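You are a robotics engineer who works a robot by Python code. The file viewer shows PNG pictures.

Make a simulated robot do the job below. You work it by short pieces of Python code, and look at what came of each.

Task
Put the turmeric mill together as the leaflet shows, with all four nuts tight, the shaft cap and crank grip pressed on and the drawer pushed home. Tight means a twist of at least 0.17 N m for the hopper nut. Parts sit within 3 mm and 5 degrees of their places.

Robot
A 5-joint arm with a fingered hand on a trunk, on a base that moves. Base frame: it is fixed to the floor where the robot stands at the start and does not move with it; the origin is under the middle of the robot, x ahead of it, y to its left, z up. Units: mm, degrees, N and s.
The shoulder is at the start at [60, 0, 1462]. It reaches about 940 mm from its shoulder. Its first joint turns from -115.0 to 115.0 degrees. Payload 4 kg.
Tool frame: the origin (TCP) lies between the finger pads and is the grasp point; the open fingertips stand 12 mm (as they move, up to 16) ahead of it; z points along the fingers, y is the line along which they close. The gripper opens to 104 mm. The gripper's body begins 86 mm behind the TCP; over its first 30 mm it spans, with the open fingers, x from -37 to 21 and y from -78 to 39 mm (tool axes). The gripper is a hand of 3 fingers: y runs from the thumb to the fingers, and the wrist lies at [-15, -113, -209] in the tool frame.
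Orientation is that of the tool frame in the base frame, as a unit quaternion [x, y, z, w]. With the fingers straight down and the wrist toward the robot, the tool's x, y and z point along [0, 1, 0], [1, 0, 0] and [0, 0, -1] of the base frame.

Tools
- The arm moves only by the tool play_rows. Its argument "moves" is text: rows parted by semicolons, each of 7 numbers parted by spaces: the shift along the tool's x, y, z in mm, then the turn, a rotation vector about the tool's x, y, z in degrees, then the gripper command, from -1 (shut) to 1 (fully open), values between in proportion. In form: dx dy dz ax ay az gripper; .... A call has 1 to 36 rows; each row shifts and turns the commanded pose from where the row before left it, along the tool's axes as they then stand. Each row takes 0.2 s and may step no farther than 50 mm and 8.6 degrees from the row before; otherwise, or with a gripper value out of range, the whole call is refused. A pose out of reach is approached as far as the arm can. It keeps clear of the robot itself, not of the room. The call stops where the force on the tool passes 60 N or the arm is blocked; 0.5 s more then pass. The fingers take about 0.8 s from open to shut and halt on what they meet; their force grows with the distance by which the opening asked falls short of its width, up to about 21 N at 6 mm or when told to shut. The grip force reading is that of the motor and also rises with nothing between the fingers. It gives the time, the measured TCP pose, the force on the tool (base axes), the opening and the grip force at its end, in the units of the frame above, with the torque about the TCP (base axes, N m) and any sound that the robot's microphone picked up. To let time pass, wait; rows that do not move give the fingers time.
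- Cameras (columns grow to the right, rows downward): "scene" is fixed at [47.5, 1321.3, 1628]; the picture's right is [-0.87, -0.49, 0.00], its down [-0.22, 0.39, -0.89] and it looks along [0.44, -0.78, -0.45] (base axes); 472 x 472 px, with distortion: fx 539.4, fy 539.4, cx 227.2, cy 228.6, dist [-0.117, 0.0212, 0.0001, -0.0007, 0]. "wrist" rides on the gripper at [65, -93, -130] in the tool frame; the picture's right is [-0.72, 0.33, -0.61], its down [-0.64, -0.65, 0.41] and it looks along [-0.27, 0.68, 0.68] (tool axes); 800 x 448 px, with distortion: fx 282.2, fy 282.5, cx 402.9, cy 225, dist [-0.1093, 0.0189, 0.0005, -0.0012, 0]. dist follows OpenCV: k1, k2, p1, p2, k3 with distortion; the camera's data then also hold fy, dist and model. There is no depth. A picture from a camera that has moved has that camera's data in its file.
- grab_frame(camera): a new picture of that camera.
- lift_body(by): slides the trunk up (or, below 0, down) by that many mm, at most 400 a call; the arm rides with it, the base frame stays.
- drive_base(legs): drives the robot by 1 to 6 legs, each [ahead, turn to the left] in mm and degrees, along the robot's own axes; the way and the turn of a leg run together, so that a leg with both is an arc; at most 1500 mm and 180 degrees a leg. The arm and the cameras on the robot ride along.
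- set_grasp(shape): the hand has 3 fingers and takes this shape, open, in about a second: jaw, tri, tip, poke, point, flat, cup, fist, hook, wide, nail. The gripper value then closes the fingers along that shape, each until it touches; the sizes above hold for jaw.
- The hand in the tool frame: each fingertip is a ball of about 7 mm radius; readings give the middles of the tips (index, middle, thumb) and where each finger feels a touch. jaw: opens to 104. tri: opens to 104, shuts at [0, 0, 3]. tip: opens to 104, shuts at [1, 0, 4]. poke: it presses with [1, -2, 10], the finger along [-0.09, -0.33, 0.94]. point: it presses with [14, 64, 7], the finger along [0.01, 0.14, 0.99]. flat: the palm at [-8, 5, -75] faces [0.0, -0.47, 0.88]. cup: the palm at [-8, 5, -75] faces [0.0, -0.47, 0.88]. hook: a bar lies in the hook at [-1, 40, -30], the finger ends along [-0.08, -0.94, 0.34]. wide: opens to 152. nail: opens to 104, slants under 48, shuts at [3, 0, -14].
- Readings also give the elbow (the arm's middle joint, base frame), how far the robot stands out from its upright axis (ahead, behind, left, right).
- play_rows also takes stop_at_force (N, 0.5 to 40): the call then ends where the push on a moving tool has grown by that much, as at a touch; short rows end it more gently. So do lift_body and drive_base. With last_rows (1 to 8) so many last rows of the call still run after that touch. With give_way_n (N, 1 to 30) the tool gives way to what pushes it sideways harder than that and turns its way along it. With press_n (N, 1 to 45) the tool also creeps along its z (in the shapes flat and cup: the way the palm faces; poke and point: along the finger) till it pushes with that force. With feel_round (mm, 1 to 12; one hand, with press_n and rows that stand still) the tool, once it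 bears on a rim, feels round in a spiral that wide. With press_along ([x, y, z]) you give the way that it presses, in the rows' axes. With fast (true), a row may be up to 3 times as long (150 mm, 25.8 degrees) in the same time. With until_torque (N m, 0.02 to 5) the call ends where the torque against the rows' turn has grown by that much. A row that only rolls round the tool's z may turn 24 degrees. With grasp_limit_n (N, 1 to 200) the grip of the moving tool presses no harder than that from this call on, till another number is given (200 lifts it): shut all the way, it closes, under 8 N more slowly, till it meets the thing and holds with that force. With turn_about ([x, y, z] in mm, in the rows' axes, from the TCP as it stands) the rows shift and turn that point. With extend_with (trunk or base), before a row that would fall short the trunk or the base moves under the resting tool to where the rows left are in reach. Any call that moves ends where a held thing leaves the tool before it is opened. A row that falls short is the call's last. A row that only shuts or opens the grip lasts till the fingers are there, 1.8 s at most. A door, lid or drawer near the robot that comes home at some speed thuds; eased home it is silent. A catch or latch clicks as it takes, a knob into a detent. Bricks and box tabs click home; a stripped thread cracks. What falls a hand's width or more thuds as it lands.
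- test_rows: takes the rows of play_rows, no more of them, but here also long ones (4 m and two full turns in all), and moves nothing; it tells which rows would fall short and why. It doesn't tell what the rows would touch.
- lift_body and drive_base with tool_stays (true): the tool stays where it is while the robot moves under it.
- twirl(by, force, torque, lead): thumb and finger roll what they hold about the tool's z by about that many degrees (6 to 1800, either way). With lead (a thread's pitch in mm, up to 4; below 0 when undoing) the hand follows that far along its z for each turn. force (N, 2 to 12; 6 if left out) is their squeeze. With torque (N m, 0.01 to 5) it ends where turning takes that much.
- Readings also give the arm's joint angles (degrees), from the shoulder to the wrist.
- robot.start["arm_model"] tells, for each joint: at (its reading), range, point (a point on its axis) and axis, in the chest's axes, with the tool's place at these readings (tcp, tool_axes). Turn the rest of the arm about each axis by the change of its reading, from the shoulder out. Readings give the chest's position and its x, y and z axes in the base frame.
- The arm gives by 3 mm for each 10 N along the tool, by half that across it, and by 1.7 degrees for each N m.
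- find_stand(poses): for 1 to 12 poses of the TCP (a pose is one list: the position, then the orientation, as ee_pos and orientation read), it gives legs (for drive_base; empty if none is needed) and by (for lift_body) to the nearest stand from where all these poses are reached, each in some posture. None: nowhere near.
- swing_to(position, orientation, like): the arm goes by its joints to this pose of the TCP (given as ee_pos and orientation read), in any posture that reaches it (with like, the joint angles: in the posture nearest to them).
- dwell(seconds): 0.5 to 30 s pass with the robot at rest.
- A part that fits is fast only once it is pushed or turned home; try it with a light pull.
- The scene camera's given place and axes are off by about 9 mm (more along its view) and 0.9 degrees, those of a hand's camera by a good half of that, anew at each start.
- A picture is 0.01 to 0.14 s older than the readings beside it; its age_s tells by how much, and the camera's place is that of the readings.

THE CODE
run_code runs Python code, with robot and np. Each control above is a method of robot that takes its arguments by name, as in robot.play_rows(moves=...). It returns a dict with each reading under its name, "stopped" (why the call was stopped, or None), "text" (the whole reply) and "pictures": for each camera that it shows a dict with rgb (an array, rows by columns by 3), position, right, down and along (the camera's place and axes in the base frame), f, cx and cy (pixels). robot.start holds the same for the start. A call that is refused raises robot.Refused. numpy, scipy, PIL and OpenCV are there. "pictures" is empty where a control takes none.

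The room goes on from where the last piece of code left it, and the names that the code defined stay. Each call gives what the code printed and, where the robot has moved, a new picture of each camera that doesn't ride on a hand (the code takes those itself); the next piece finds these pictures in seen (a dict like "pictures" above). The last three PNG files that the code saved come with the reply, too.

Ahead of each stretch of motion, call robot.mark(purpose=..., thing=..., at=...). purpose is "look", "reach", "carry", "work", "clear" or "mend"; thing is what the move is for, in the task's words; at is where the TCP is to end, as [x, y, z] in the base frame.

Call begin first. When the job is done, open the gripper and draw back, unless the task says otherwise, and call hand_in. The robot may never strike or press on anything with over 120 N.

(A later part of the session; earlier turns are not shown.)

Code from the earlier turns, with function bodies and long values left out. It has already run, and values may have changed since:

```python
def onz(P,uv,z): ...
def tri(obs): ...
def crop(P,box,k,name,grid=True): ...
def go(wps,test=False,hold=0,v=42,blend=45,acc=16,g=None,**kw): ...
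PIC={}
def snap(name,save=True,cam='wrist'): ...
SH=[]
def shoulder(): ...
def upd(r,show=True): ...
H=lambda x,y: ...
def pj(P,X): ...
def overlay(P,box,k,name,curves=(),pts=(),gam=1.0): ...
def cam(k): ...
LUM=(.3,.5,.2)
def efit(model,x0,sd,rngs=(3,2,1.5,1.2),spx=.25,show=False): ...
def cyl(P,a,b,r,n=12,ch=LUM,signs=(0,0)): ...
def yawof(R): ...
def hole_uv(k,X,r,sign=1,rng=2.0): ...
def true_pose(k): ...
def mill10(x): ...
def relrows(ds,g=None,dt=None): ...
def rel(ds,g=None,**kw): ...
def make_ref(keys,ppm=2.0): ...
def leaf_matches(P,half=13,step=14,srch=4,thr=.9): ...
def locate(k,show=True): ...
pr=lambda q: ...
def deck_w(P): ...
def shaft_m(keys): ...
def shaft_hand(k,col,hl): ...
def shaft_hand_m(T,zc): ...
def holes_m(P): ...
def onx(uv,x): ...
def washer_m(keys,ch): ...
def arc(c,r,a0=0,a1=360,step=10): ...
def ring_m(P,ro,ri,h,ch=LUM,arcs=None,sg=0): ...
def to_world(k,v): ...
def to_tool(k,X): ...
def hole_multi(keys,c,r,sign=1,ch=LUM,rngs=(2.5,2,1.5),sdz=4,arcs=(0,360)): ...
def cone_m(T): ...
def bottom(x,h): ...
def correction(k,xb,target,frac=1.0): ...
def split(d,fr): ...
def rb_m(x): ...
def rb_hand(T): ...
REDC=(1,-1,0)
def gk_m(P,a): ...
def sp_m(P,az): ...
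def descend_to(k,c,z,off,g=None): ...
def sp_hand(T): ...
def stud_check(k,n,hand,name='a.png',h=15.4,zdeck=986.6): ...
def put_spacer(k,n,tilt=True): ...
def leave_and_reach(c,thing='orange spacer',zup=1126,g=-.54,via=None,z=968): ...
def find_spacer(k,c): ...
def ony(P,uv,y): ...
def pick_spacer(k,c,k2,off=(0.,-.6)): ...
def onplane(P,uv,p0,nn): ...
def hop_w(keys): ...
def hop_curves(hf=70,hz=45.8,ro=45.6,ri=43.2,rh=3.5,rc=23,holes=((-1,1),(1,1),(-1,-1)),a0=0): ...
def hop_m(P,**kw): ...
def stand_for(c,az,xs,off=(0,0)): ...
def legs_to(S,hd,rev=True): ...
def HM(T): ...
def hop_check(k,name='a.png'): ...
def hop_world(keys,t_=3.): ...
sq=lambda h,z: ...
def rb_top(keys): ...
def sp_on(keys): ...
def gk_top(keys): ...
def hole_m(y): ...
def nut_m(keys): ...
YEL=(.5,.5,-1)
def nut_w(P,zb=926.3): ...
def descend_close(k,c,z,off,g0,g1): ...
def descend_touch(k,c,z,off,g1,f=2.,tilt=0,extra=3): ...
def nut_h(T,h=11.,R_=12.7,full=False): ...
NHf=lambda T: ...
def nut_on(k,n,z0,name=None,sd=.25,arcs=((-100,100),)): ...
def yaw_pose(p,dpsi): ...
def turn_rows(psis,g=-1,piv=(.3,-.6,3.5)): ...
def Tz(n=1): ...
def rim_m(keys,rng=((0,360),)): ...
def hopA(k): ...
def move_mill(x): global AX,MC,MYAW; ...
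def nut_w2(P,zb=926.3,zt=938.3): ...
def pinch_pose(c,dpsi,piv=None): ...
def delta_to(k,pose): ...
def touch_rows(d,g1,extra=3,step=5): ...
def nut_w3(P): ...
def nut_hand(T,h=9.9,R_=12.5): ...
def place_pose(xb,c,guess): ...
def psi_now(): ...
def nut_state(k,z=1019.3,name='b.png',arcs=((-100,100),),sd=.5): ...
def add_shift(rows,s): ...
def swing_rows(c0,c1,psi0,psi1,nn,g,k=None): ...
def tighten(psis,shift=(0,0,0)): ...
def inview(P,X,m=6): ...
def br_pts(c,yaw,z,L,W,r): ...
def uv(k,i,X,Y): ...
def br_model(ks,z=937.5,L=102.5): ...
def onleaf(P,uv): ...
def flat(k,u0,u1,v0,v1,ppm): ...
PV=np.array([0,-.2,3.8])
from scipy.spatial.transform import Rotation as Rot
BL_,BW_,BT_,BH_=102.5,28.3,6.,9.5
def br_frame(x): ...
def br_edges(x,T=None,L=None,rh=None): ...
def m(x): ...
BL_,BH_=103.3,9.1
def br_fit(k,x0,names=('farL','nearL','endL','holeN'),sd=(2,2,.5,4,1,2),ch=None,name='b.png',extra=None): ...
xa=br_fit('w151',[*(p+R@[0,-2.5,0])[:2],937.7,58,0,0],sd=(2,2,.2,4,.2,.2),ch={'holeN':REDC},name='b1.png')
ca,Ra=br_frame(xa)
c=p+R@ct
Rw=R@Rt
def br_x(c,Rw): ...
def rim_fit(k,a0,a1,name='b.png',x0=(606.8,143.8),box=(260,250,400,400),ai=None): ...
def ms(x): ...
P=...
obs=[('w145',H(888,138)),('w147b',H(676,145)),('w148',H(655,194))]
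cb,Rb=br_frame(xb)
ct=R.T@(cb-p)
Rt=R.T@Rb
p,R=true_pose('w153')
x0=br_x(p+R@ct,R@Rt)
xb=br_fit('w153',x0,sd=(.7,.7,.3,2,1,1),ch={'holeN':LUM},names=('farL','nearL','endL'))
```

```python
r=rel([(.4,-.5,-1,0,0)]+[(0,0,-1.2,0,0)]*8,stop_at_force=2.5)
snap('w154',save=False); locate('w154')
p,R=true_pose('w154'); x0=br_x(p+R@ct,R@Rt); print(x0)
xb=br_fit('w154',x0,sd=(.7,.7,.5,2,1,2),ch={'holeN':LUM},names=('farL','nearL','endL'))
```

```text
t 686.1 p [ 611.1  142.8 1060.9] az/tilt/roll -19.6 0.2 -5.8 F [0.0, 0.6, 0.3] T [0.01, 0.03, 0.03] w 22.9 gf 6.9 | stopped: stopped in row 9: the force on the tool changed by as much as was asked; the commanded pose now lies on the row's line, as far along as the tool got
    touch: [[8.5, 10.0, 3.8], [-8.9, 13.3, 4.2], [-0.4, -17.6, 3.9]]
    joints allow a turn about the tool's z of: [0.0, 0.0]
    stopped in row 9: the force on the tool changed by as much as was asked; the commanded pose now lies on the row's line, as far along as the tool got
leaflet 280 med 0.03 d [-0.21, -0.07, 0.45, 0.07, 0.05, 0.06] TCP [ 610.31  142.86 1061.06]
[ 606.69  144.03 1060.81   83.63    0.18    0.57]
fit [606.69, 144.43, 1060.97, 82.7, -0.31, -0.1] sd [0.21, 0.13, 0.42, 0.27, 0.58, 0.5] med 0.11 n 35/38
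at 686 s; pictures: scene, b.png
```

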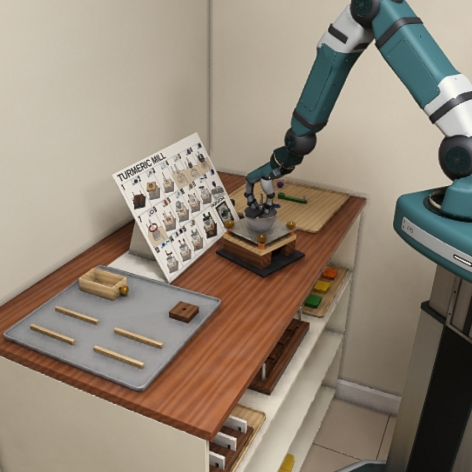

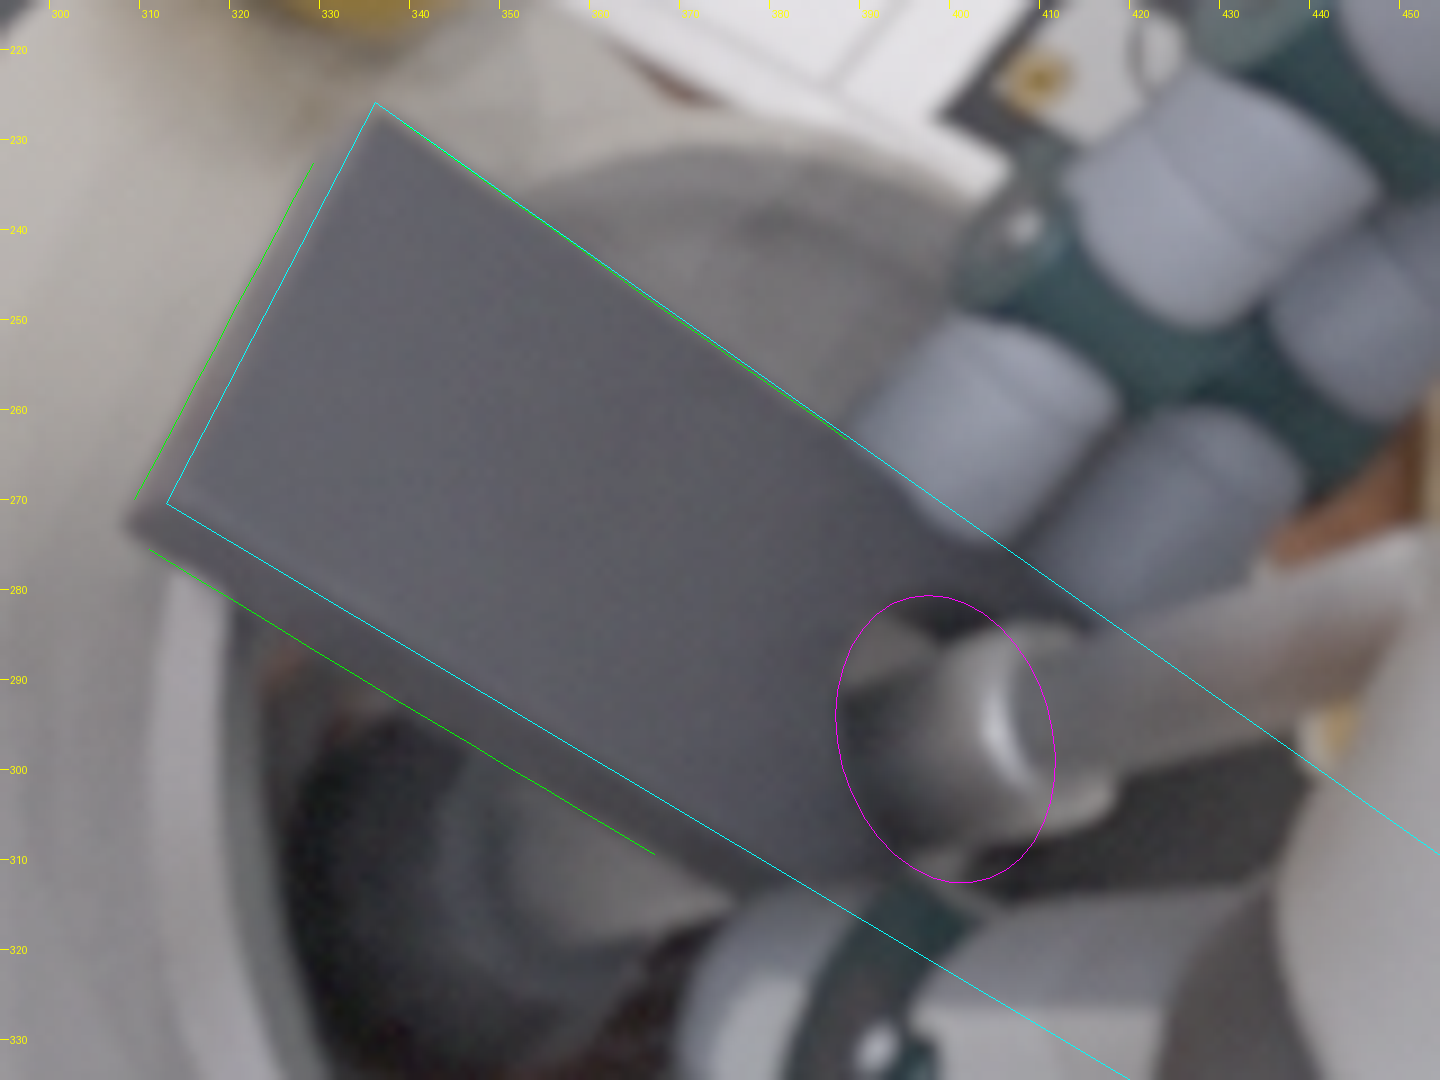

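```python
print(psi_now())
robot.mark(purpose='work',thing='bridge',at=[610,143,1060])
rows=turn_rows([4,2,-.5,-2.7,-4.2],piv=(.5,-3.4,3.3))
rows=[(*(np.array(w[:3])+s),*w[3:]) for w,s in zip(rows,[(-.3,.1,-.9),(0,0,-.3),(0,0,-.2),(0,0,0),(0,0,0)])]
r=rel(rows+[(0,0,0)]*2,stop_at_force=7); print(psi_now())
snap('w155',save=False); locate('w155')
xb=br_fit('w155',[606.4,144.5,1060,75,0,0],sd=(.7,.7,.5,4,1,2),names=('farL','nearL','endL'))
```

```text
4.929833384958646
t 687.6 p [ 608.2  143.2 1060.6] az/tilt/roll -20.4 -0.2 4.5 F [-0.6, -0.8, 2.6] T [-0.02, 0.0, 0.05] w 23.3 gf 7.1 | stopped: None
    mean force: [0.27, 0.06, 3.02]
    touch: [[8.1, 10.0, 4.3], [-8.9, 13.1, 3.1], [0.3, -16.8, 2.8]]
    joints allow a turn about the tool's z of: [0.0, 0.0]
-3.9670699460703553
leaflet 293 med 0.03 d [0.48, -0.53, 0.3, 0.1, 0.01, -0.07] TCP [ 609.28  142.41 1060.54]
fit [605.8, 143.25, 1060.28, 75.9, -0.59, -0.36] sd [0.21, 0.13, 0.43, 0.35, 0.7, 0.68] med 0.17 n 35/38
at 688 s; pictures: scene, b.png
```

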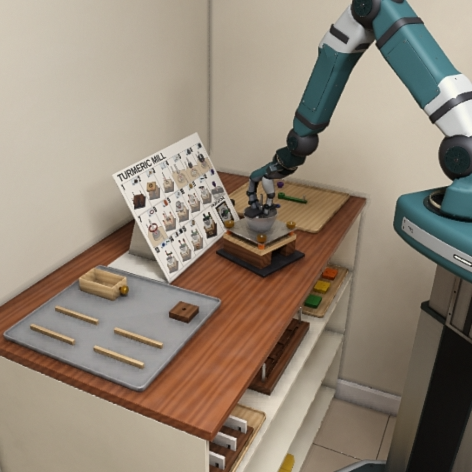

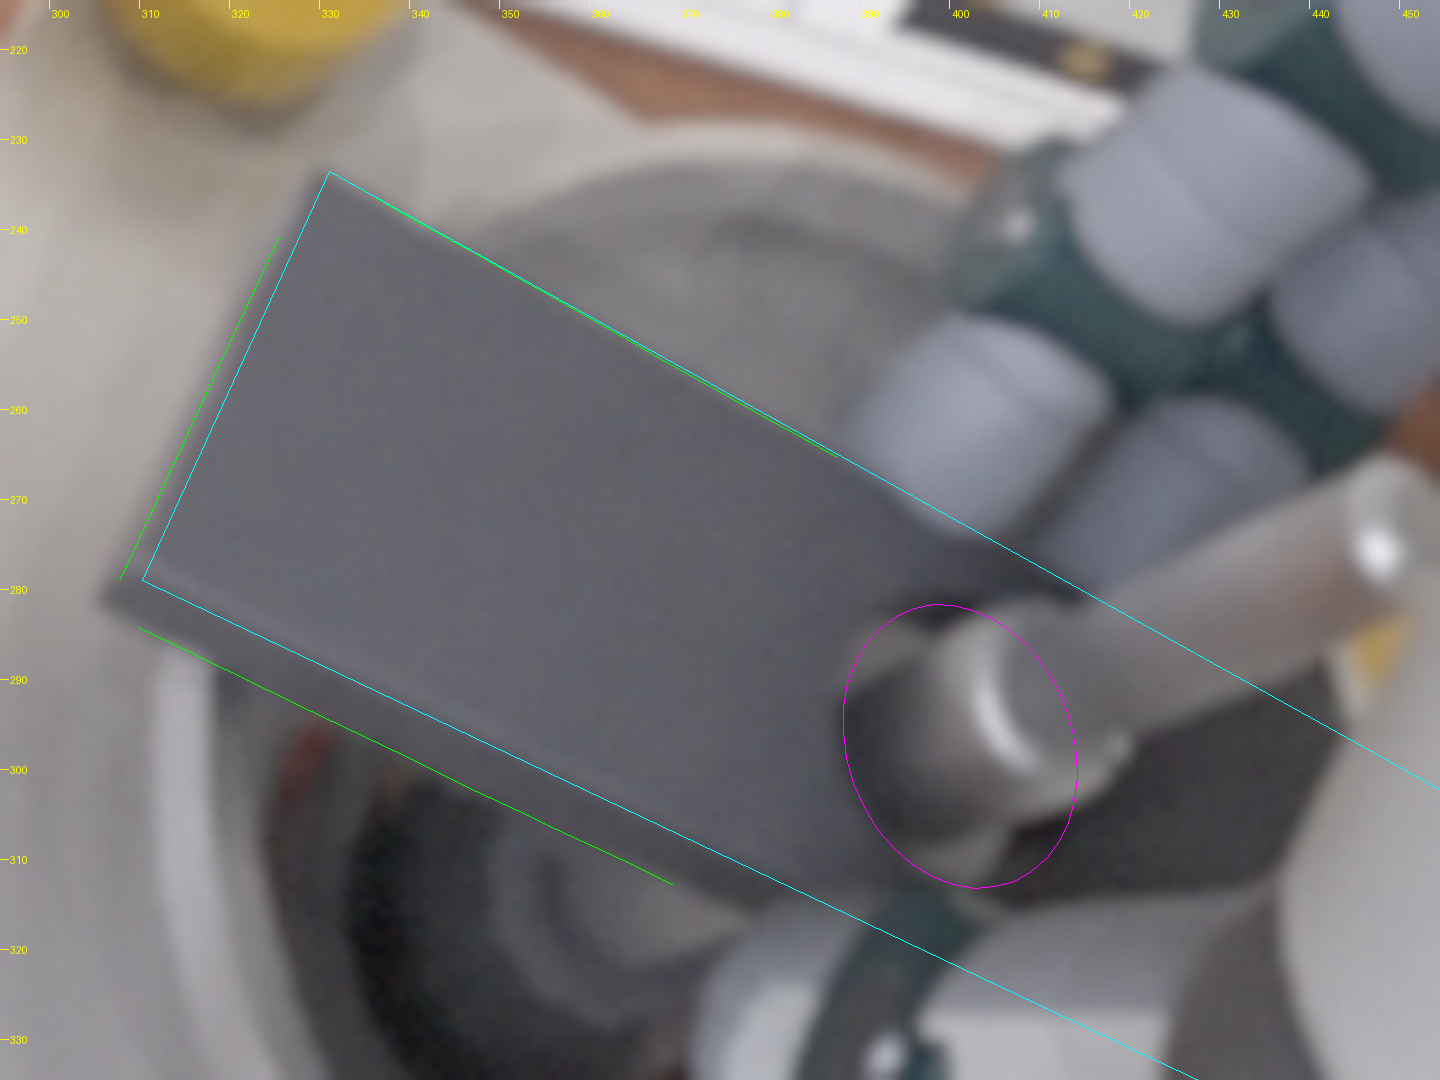

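```python
rows=turn_rows([-6.3],piv=(.5,-3.4,3.3))
r=rel(rows+[(0,0,0)],stop_at_force=7); print(psi_now())
robot.mark(purpose='clear',thing='bridge',at=[600,135,1130])
r=rel([(0,0,0,0,0,-.25),(0,0,3,0,0,-.22),(0,0,14,0,0,-.22),(0,0,24,0,0,-.22),(0,0,20,0,-2,-.22),(-6,-8,12,0,-2,-.22)])
snap('w156'); locate('w156')
def br_edges2(x):
    E=br_edges(x); c,R=br_frame(x); F=lambda X:np.array(X)@R.T+c; L,W,T=BL_,BW_,BT_
    return E
xb=br_fit('w156',[606.2,144.5,1060,74,0,0],sd=(1,1,.3,3,.5,.5),names=('farL','nearL','endL'))
overlay(PIC['w156'],(260,230,420,400),7,'b.png',[(pj(cam('w156'),br_edges(xb)[k_]),1) for k_ in ['top','hole']],gam=.6)
```

```text
t 688.3 p [ 607.7  143.  1060.4] az/tilt/roll -20.3 0.5 7.8 F [-0.5, -0.4, 2.3] T [-0.01, 0.04, 0.04] w 23.6 gf 7.0 | stopped: None
    touch: [[8.4, 10.4, 3.7], [-9.4, 14.1, 4.2], [-0.5, -15.8, 3.0]]
    joints allow a turn about the tool's z of: [0.0, 0.0]
-6.513117039553135
t 690.6 p [ 603.4  133.9 1132.7] az/tilt/roll -21.4 0.4 3.4 F [-0.3, 0.0, -0.3] T [0.0, -0.03, -0.01] w 39.9 gf 0.0 | stopped: None
    joints allow a turn about the tool's z of: [0.0, 0.0]
leaflet 387 med 0.04 d [-0.66, 0.42, 0.2, 0.07, -0.05, 0.04] TCP [ 602.98  134.55 1132.68]
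fit [606.02, 144.01, 1060.18, 71.53, -0.3, -0.24] sd [0.17, 0.09, 0.28, 0.27, 0.47, 0.44] med 0.10 n 37/38
at 691 s; pictures: scene, w156.png, b.png
```

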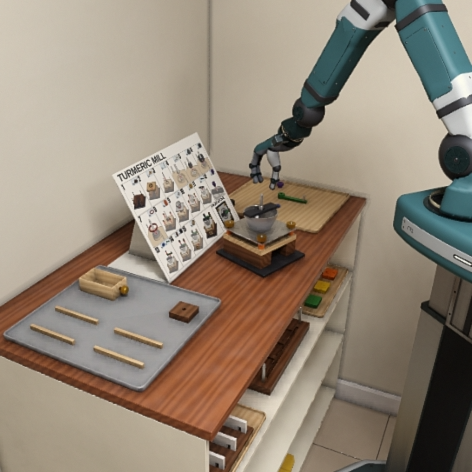

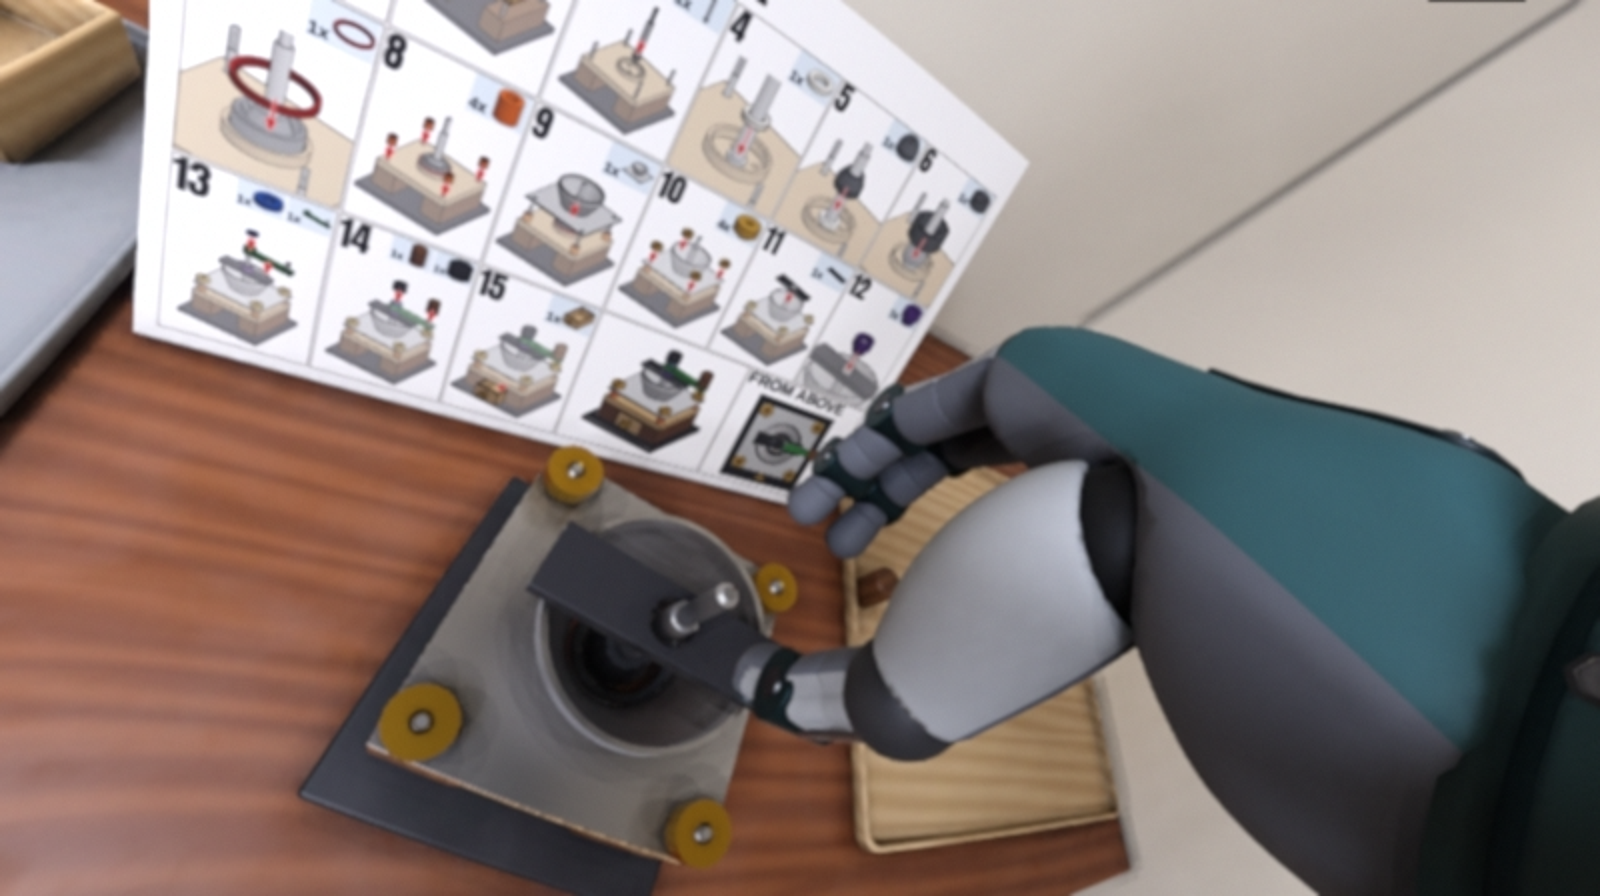

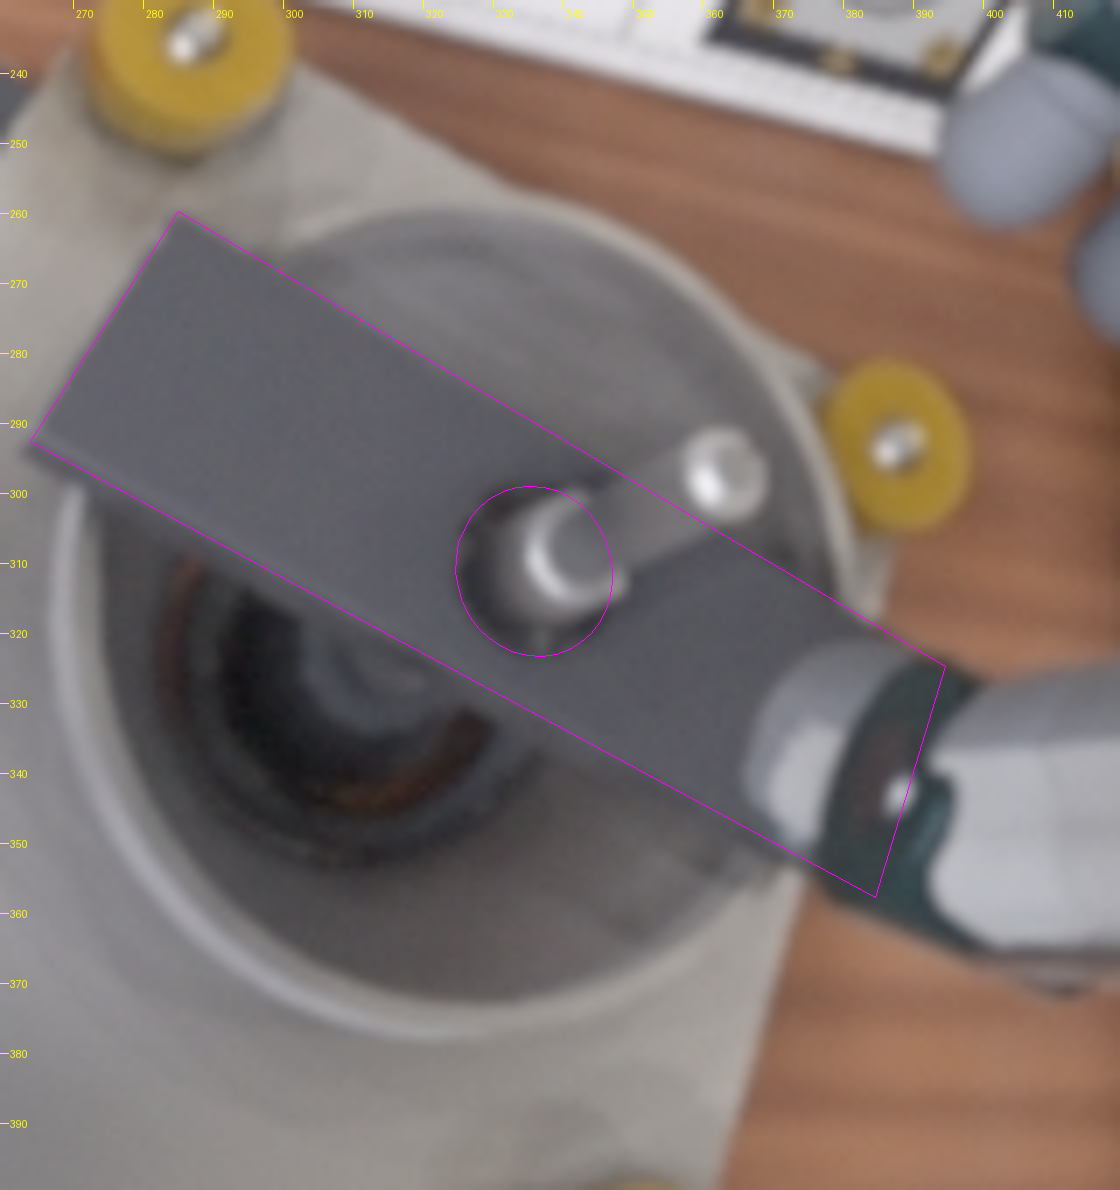

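```python
P=cam('w156'); S={}
for nme,u in [('FL',(421,720)),('FR',(704,832)),('BL',(576,469)),('BR',(777,587))]:
    c=onz(P,H(*u),1020.5)
    def m(x):
        a_=np.degrees(np.arctan2(x[1]-P['position'][1],x[0]-P['position'][0]))
        return [(P,arc([x[0],x[1],1019.3],12.45,a_-100,a_+100,8),0,YEL)]
    x=efit(m,c[:2],[2,2],rngs=(3,2,1.5)); S[nme]=x; print(nme,c.round(1),x.round(2))
ang=lambda v:np.degrees(np.arctan2(v[1],v[0]))
print(ang(S['FL']-S['FR']),ang(S['BL']-S['BR']),ang(S['BL']-S['FL'])+90,ang(S['BR']-S['FR'])+90, np.mean(list(S.values()),0))
print('shaft top',onz(P,(363.2,297.3),1101))
overlay(PIC['w151'],(380,125,520,265),8,'b.png',gam=.8)
overlay(PIC['w149'],(360,135,500,275),8,'b2.png',gam=.8)
overlay(PIC['w152'],(470,335,550,405),12,'b3.png',gam=.8)
```

```text
FL [ 567.3  216.4 1020.5] [566.96 216.05]
FR [ 534.4  104.9 1020.5] [533.84 104.22]
BL [ 678.5  183.7 1020.5] [678.11 183.38]
BR [ 645.4   72.1 1020.5] [645.89  71.07]
73.50308038481478 73.99533137075824 73.61954994708205 73.5200413329257 [606.2  143.68]
shaft top [ 606.12  143.41 1101.  ]
at 691 s; pictures: b.png, b2.png, b3.png
```

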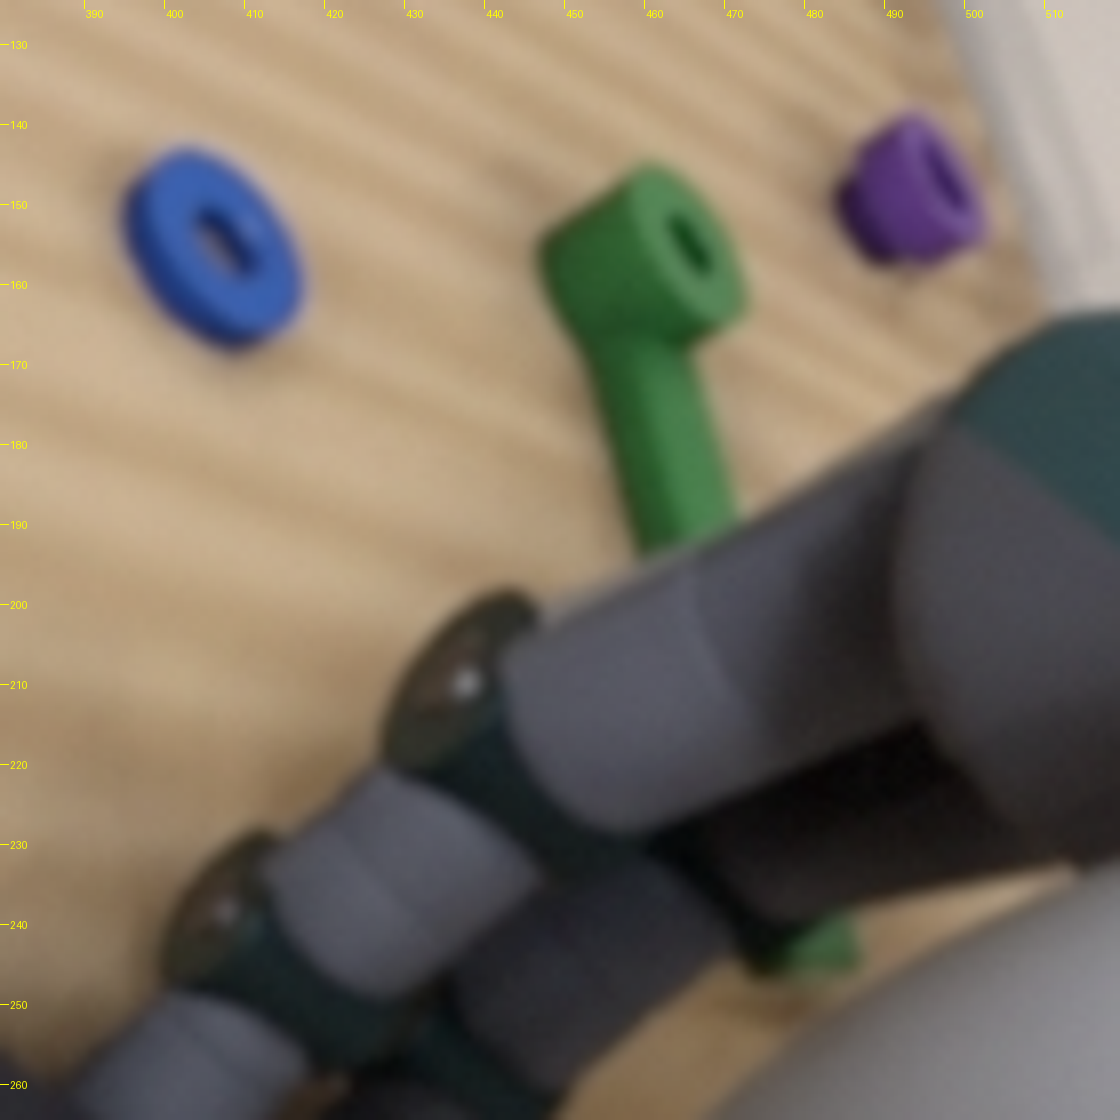

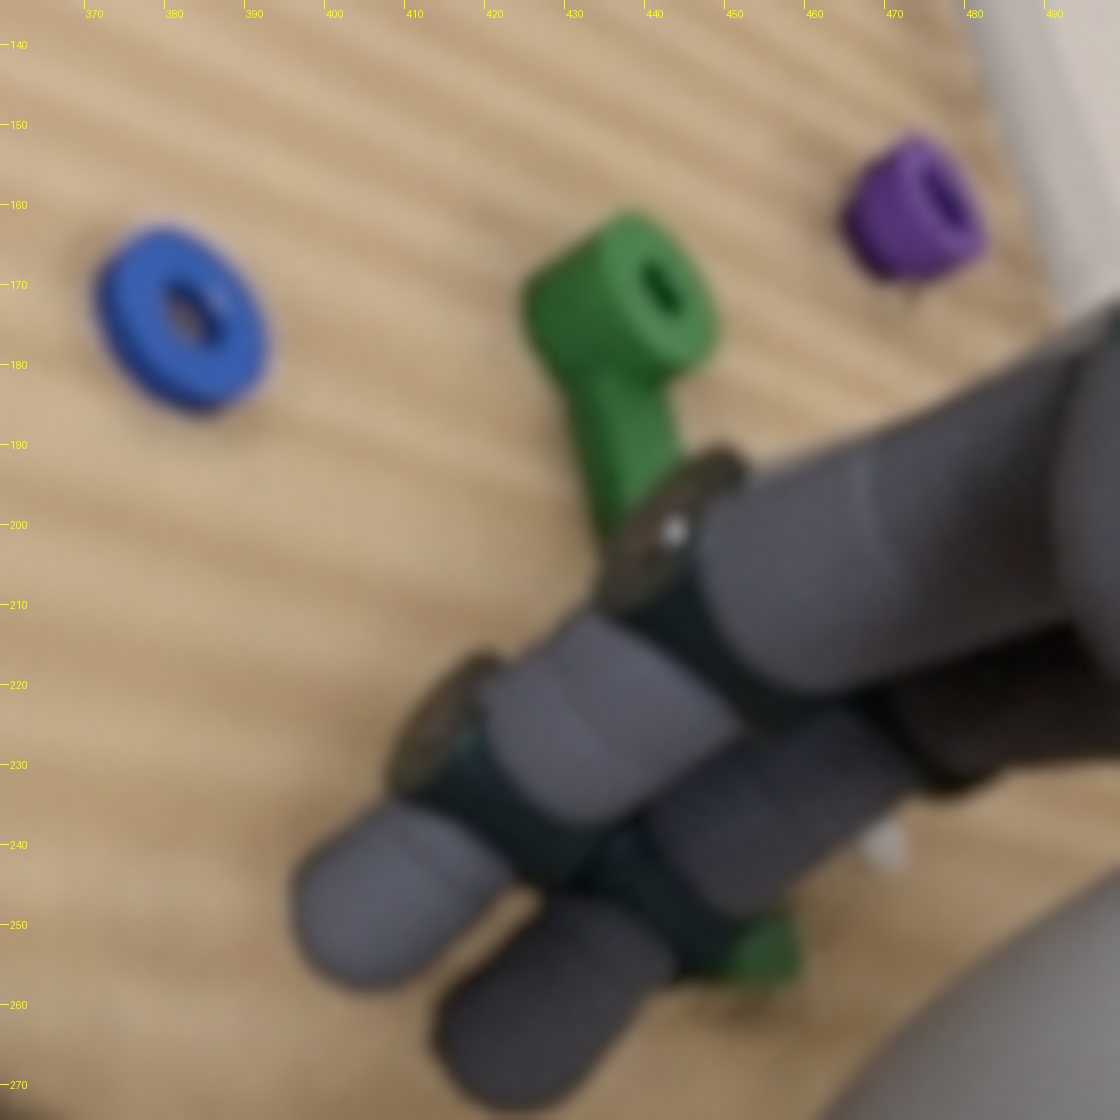

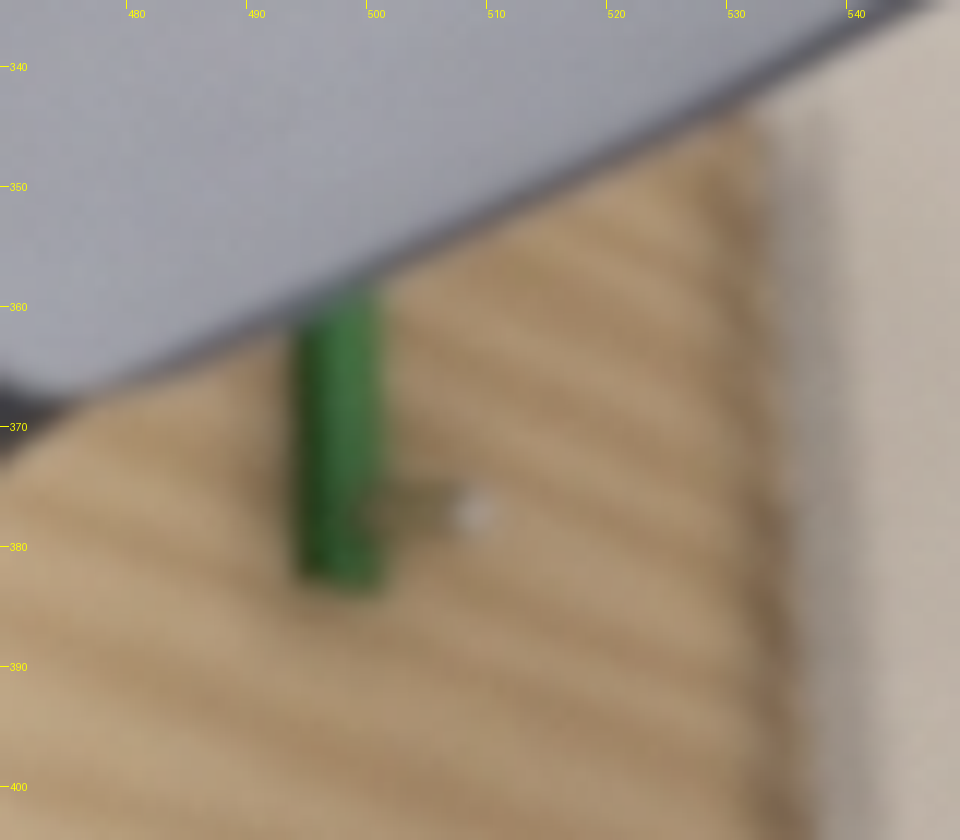

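```python
HC=np.array([606.2,144.0]); MYAW=-16.3
hd=66; Sg=np.array([98,15])+60*np.array([np.cos(np.radians(hd)),np.sin(np.radians(hd))])
legs=legs_to(Sg,hd,rev=True); print(legs)
robot.mark(purpose='reach',thing='purple bush',at=[763,-342,944])
r=upd(robot.drive_base(legs=legs)); SH.clear()
print(r['robot x, y, heading'],shoulder())
snap('w157'); locate('w157')
```

```text
from [ 78.18 257.88] 55.06712405316956 to [98. 15.] 66
[[0, np.float64(39.6)], [np.float64(-243.7), 0], [0, np.float64(-28.66)]]
t 695.8 p [ 637.3   -5.5 1131.6] az/tilt/roll -10.4 0.6 3.9 F [-0.7, 0.4, -0.7] T [0.02, -0.02, 0.04] w 39.9 gf 0.0 | stopped: None
[99.9, 14.5, 65.7] [ 122.59   70.67 1342.3 ]
leaflet 283 med 0.03 d [-0.69, -0.92, 0.75, 0.05, 0.03, -0.05] TCP [ 637.1    -6.83 1132.12]
at 696 s; pictures: scene, w157.png
```

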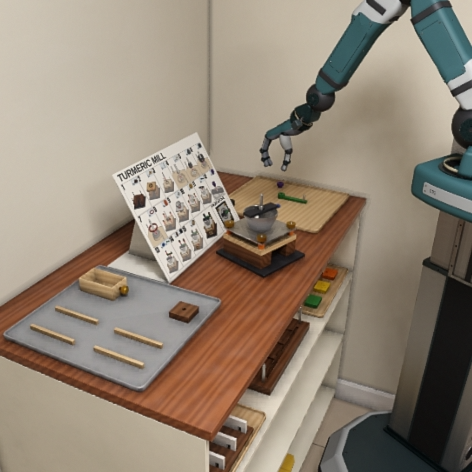

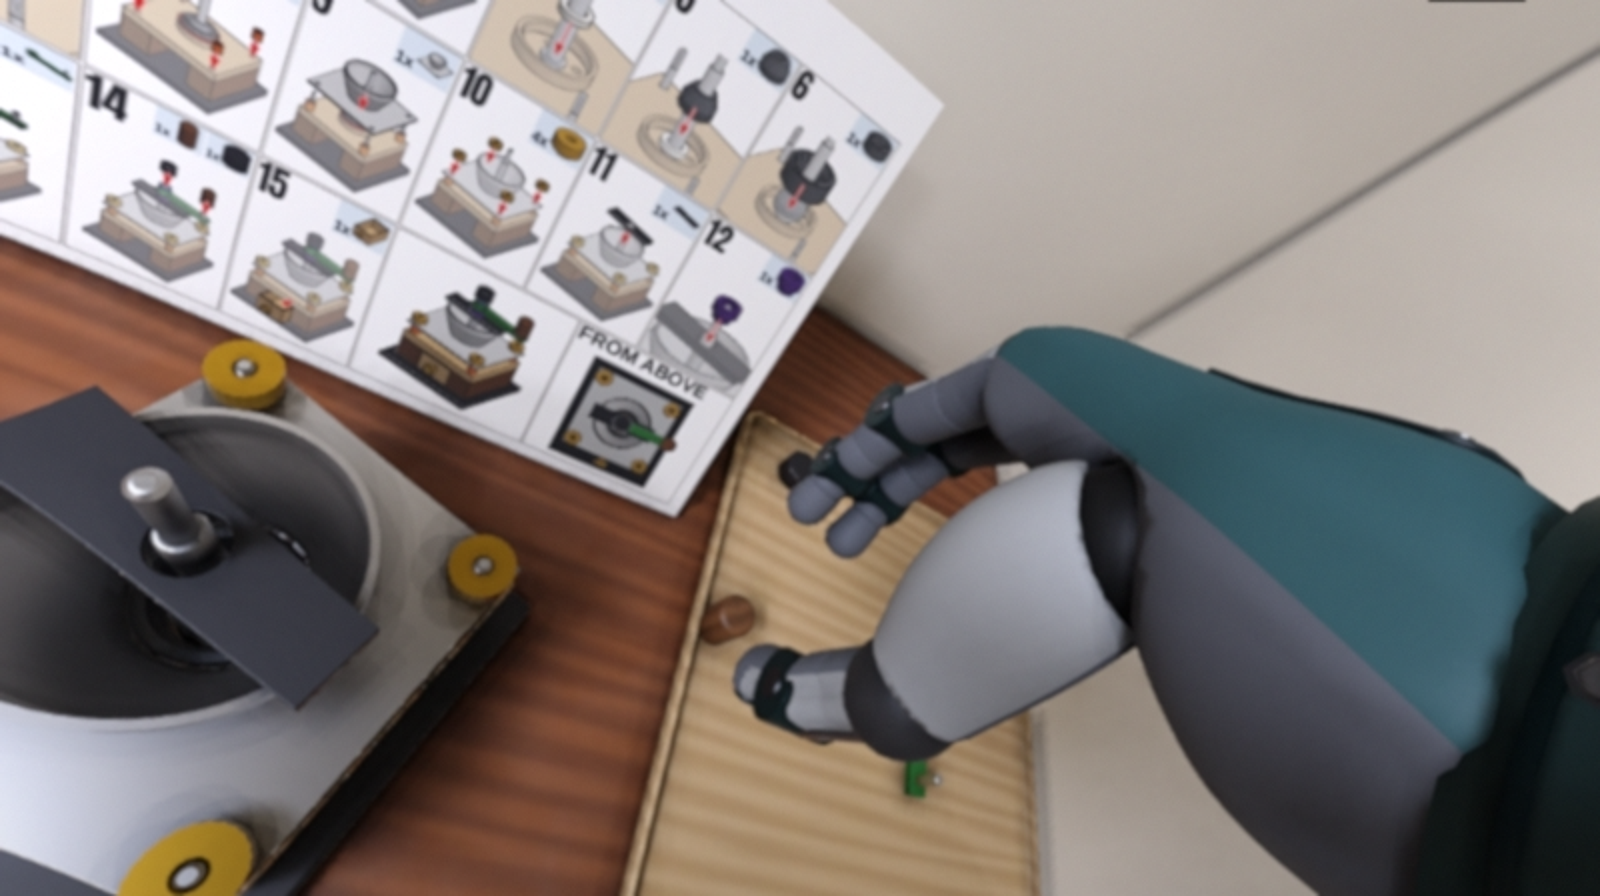

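```python
PU=np.array([763.4,-342,940.])
q=pinch_pose(PU+[0,0,30],6,PV); q2=pinch_pose(PU,6,PV); print(q)
wps=[(700,-200,1075,0,-3,-.22),(752,-325,1000,q[3],q[4],-.25),(*q,-.25)]
print(go(wps+[(*q2,-.25)],test=True))
r=go(wps,v=42,acc=14)
snap('w158')
```

```text
[ 763.71 -341.84  973.79    0.21   -7.1 ]
13 rows: every row is in reach
fingertips at the last pose, as now bent (base frame): [[791.0, -348.0, 939.0], [783.0, -364.0, 941.0], [739.0, -330.0, 941.0]]
None
t 698.7 p [ 763.8 -342.4  973.9] az/tilt/roll -33.5 -0.1 -7.1 F [-0.2, -0.1, 0.0] T [0.0, -0.01, 0.04] w 39.2 gf 0.1 | stopped: None
    joints allow a turn about the tool's z of: [0.0, 0.0]
at 699 s; pictures: scene, w158.png
```

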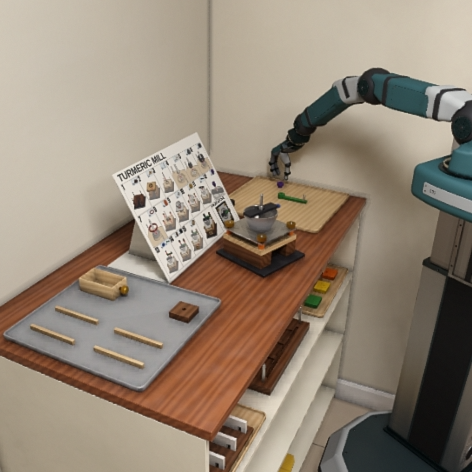

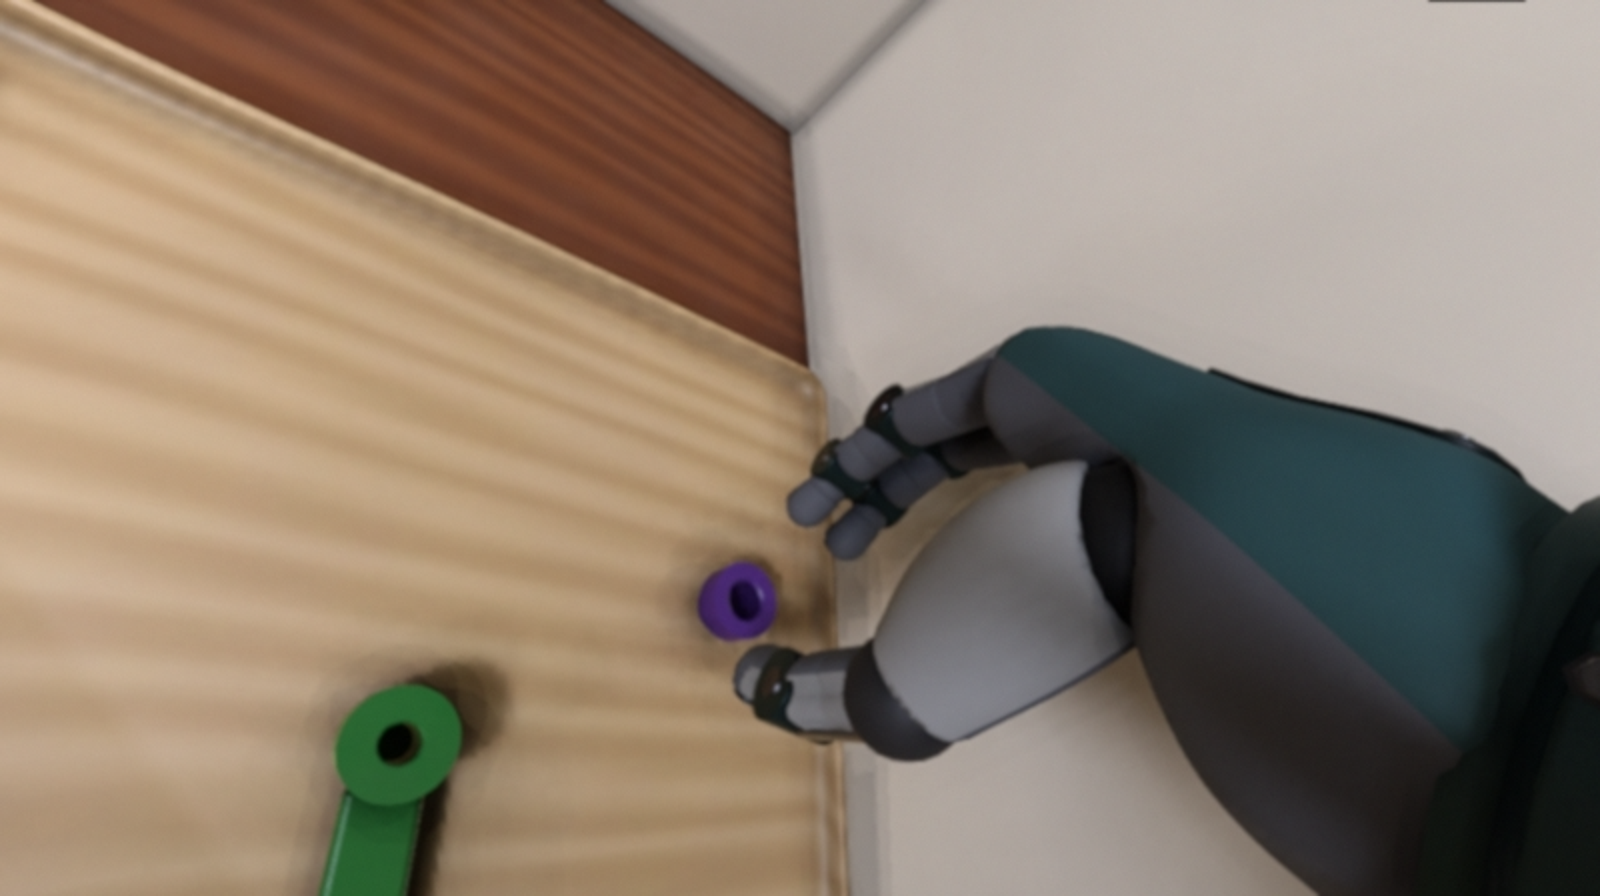

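```python
PUR=(.3,-1,.7); GRN=(-.8,1,-.2)
def azc(P,c): return np.degrees(np.arctan2(c[1]-P['position'][1],c[0]-P['position'][0]))
def pur_m(ks):
    def m(x):
        o=[]
        for k in ks:
            P=cam(k); a_=azc(P,PU); c=np.array([x[0],x[1],x[2]])
            o+=[(P,arc(c,x[3],a_-85,a_+85,10),0,PUR),(P,arc(c-[0,0,x[4]],x[3],a_+100,a_+260,10),0,PUR),(P,arc(c,x[5],a_+95,a_+265,15),0,LUM)]
        return o
    return m
P=cam('w158'); print(onz(P,H(746,600),942.5))
m=pur_m(['w158']); xp=efit(m,[*onz(P,H(746,600),942.5),12,10,6.2],[2,2,.4,1,3,.5],rngs=(3,2,1.5),show=True)
overlay(PIC['w158'],(340,270,400,330),14,'b.png',[pj(P,X) for _,X,_,_ in m(xp)],gam=.6)
def m2(x):
    c=np.array([x[0],x[1],942.]); a_=azc(P,c)
    return [(P,arc(c,x[2],-130,130,10),0,GRN),(P,arc(c,x[3],0,345,15),0,LUM)]
xh=efit(m2,[*onz(P,H(398,744),942)[:2],12,4.2],[2,2,1,.5],rngs=(3,2,1.5),show=True)
overlay(PIC['w158'],(150,330,250,448),9,'b2.png',[pj(P,X) for _,X,_,_ in m2(xh)],gam=.6)
print(tri([(cam('w158'),H(746,600)),(cam('w151'),(497.2,146.3)),(cam('w149'),(477.5,159.5))]))
print(tri([(cam('w158'),pj(P,np.array([*xh[:2],942]))),(cam('w151'),(465.5,155)),(cam('w149'),(442.2,170))]))
```

```text
[ 764.26 -342.99  942.5 ]
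fit [764.48, -343.52, 942.54, 12.32, 10.1, 6.87] sd [0.12, 0.31, 0.39, 0.1, 0.4, 0.12] med 0.21 n 46/47
fit [719.75, -253.21, 12.02, 4.3] sd [0.03, 0.03, 0.03, 0.03] med 0.27 n 50/51
(array([ 764.47, -343.38,  941.93]), [0.1, 0.3, 0.2])
(array([ 719.91, -253.23,  941.46]), [0.2, 0.6, 0.7])
at 699 s; pictures: b.png, b2.png
```

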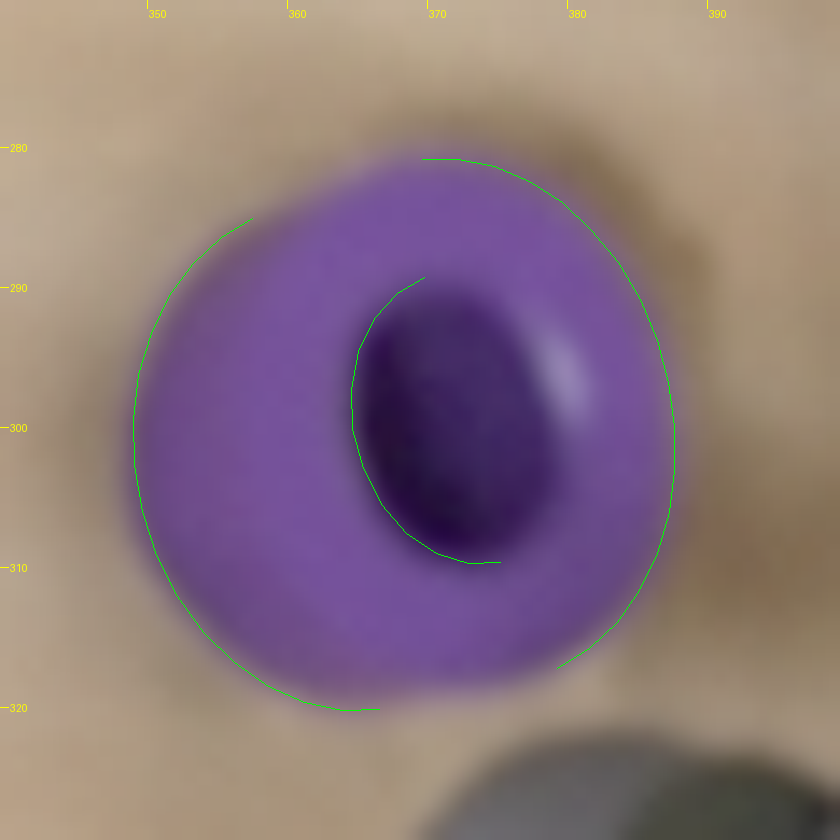

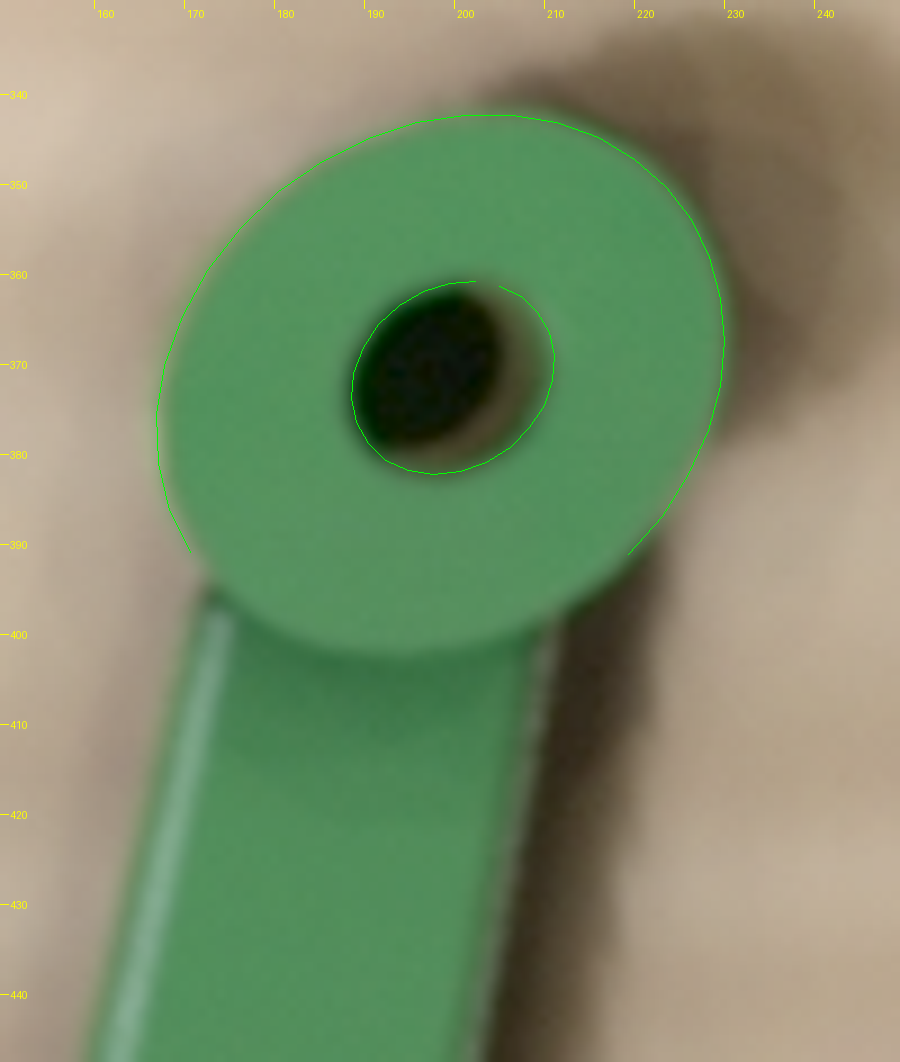

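```python
PV=np.array([0,-.8,3.8]); PU=np.array([764.5,-343.5,938.3])
tp=pinch_pose(PU,6,PV); d=delta_to('w158',tp); print(d)
rows=[(d[0]*.5,d[1]*.5,d[2]*.3,d[3],d[4],-.28),(d[0]*.5,d[1]*.5,d[2]*.35,0,0,-.3),(0,0,d[2]*.22,0,0,-.3),(0,0,d[2]*.13,0,0,-.3)]
r=rel(rows,stop_at_force=4)
snap('w159',save=False); p,R=true_pose('w159'); print(p,tp)
P=cam('w159'); m=pur_m(['w159']); xp=efit(m,[764.5,-343.5,942.5,12.3,10.1,6.87],[2,2,.1,.1,.2,.1],rngs=(3,2,1.5),show=True)
print('in tool',R.T@(np.array([xp[0],xp[1],938.3])-p))
overlay(PIC['w159'],(360,260,440,330),11,'b.png',[pj(P,X) for _,X,_,_ in m(xp)],gam=.6)
```

```text
[  2.04  -1.66 -31.83   0.27   0.03]
t 700.5 p [ 765.6 -343.4  941.8] az/tilt/roll -33.5 -0.0 -7.3 F [-0.1, 0.3, 0.2] T [-0.01, -0.01, 0.03] w 36.4 gf 0.1 | stopped: None
    joints allow a turn about the tool's z of: [0.0, 0.0]
[ 765.54 -343.22  941.15] [ 765.34 -343.62  942.09    0.21   -7.1 ]
fit [763.81, -342.26, 942.51, 12.34, 10.11, 6.94] sd [0.06, 0.11, 0.1, 0.05, 0.16, 0.06] med 0.20 n 46/47
in tool [ 0.27 -1.97  2.85]
at 700 s; pictures: scene, b.png
```

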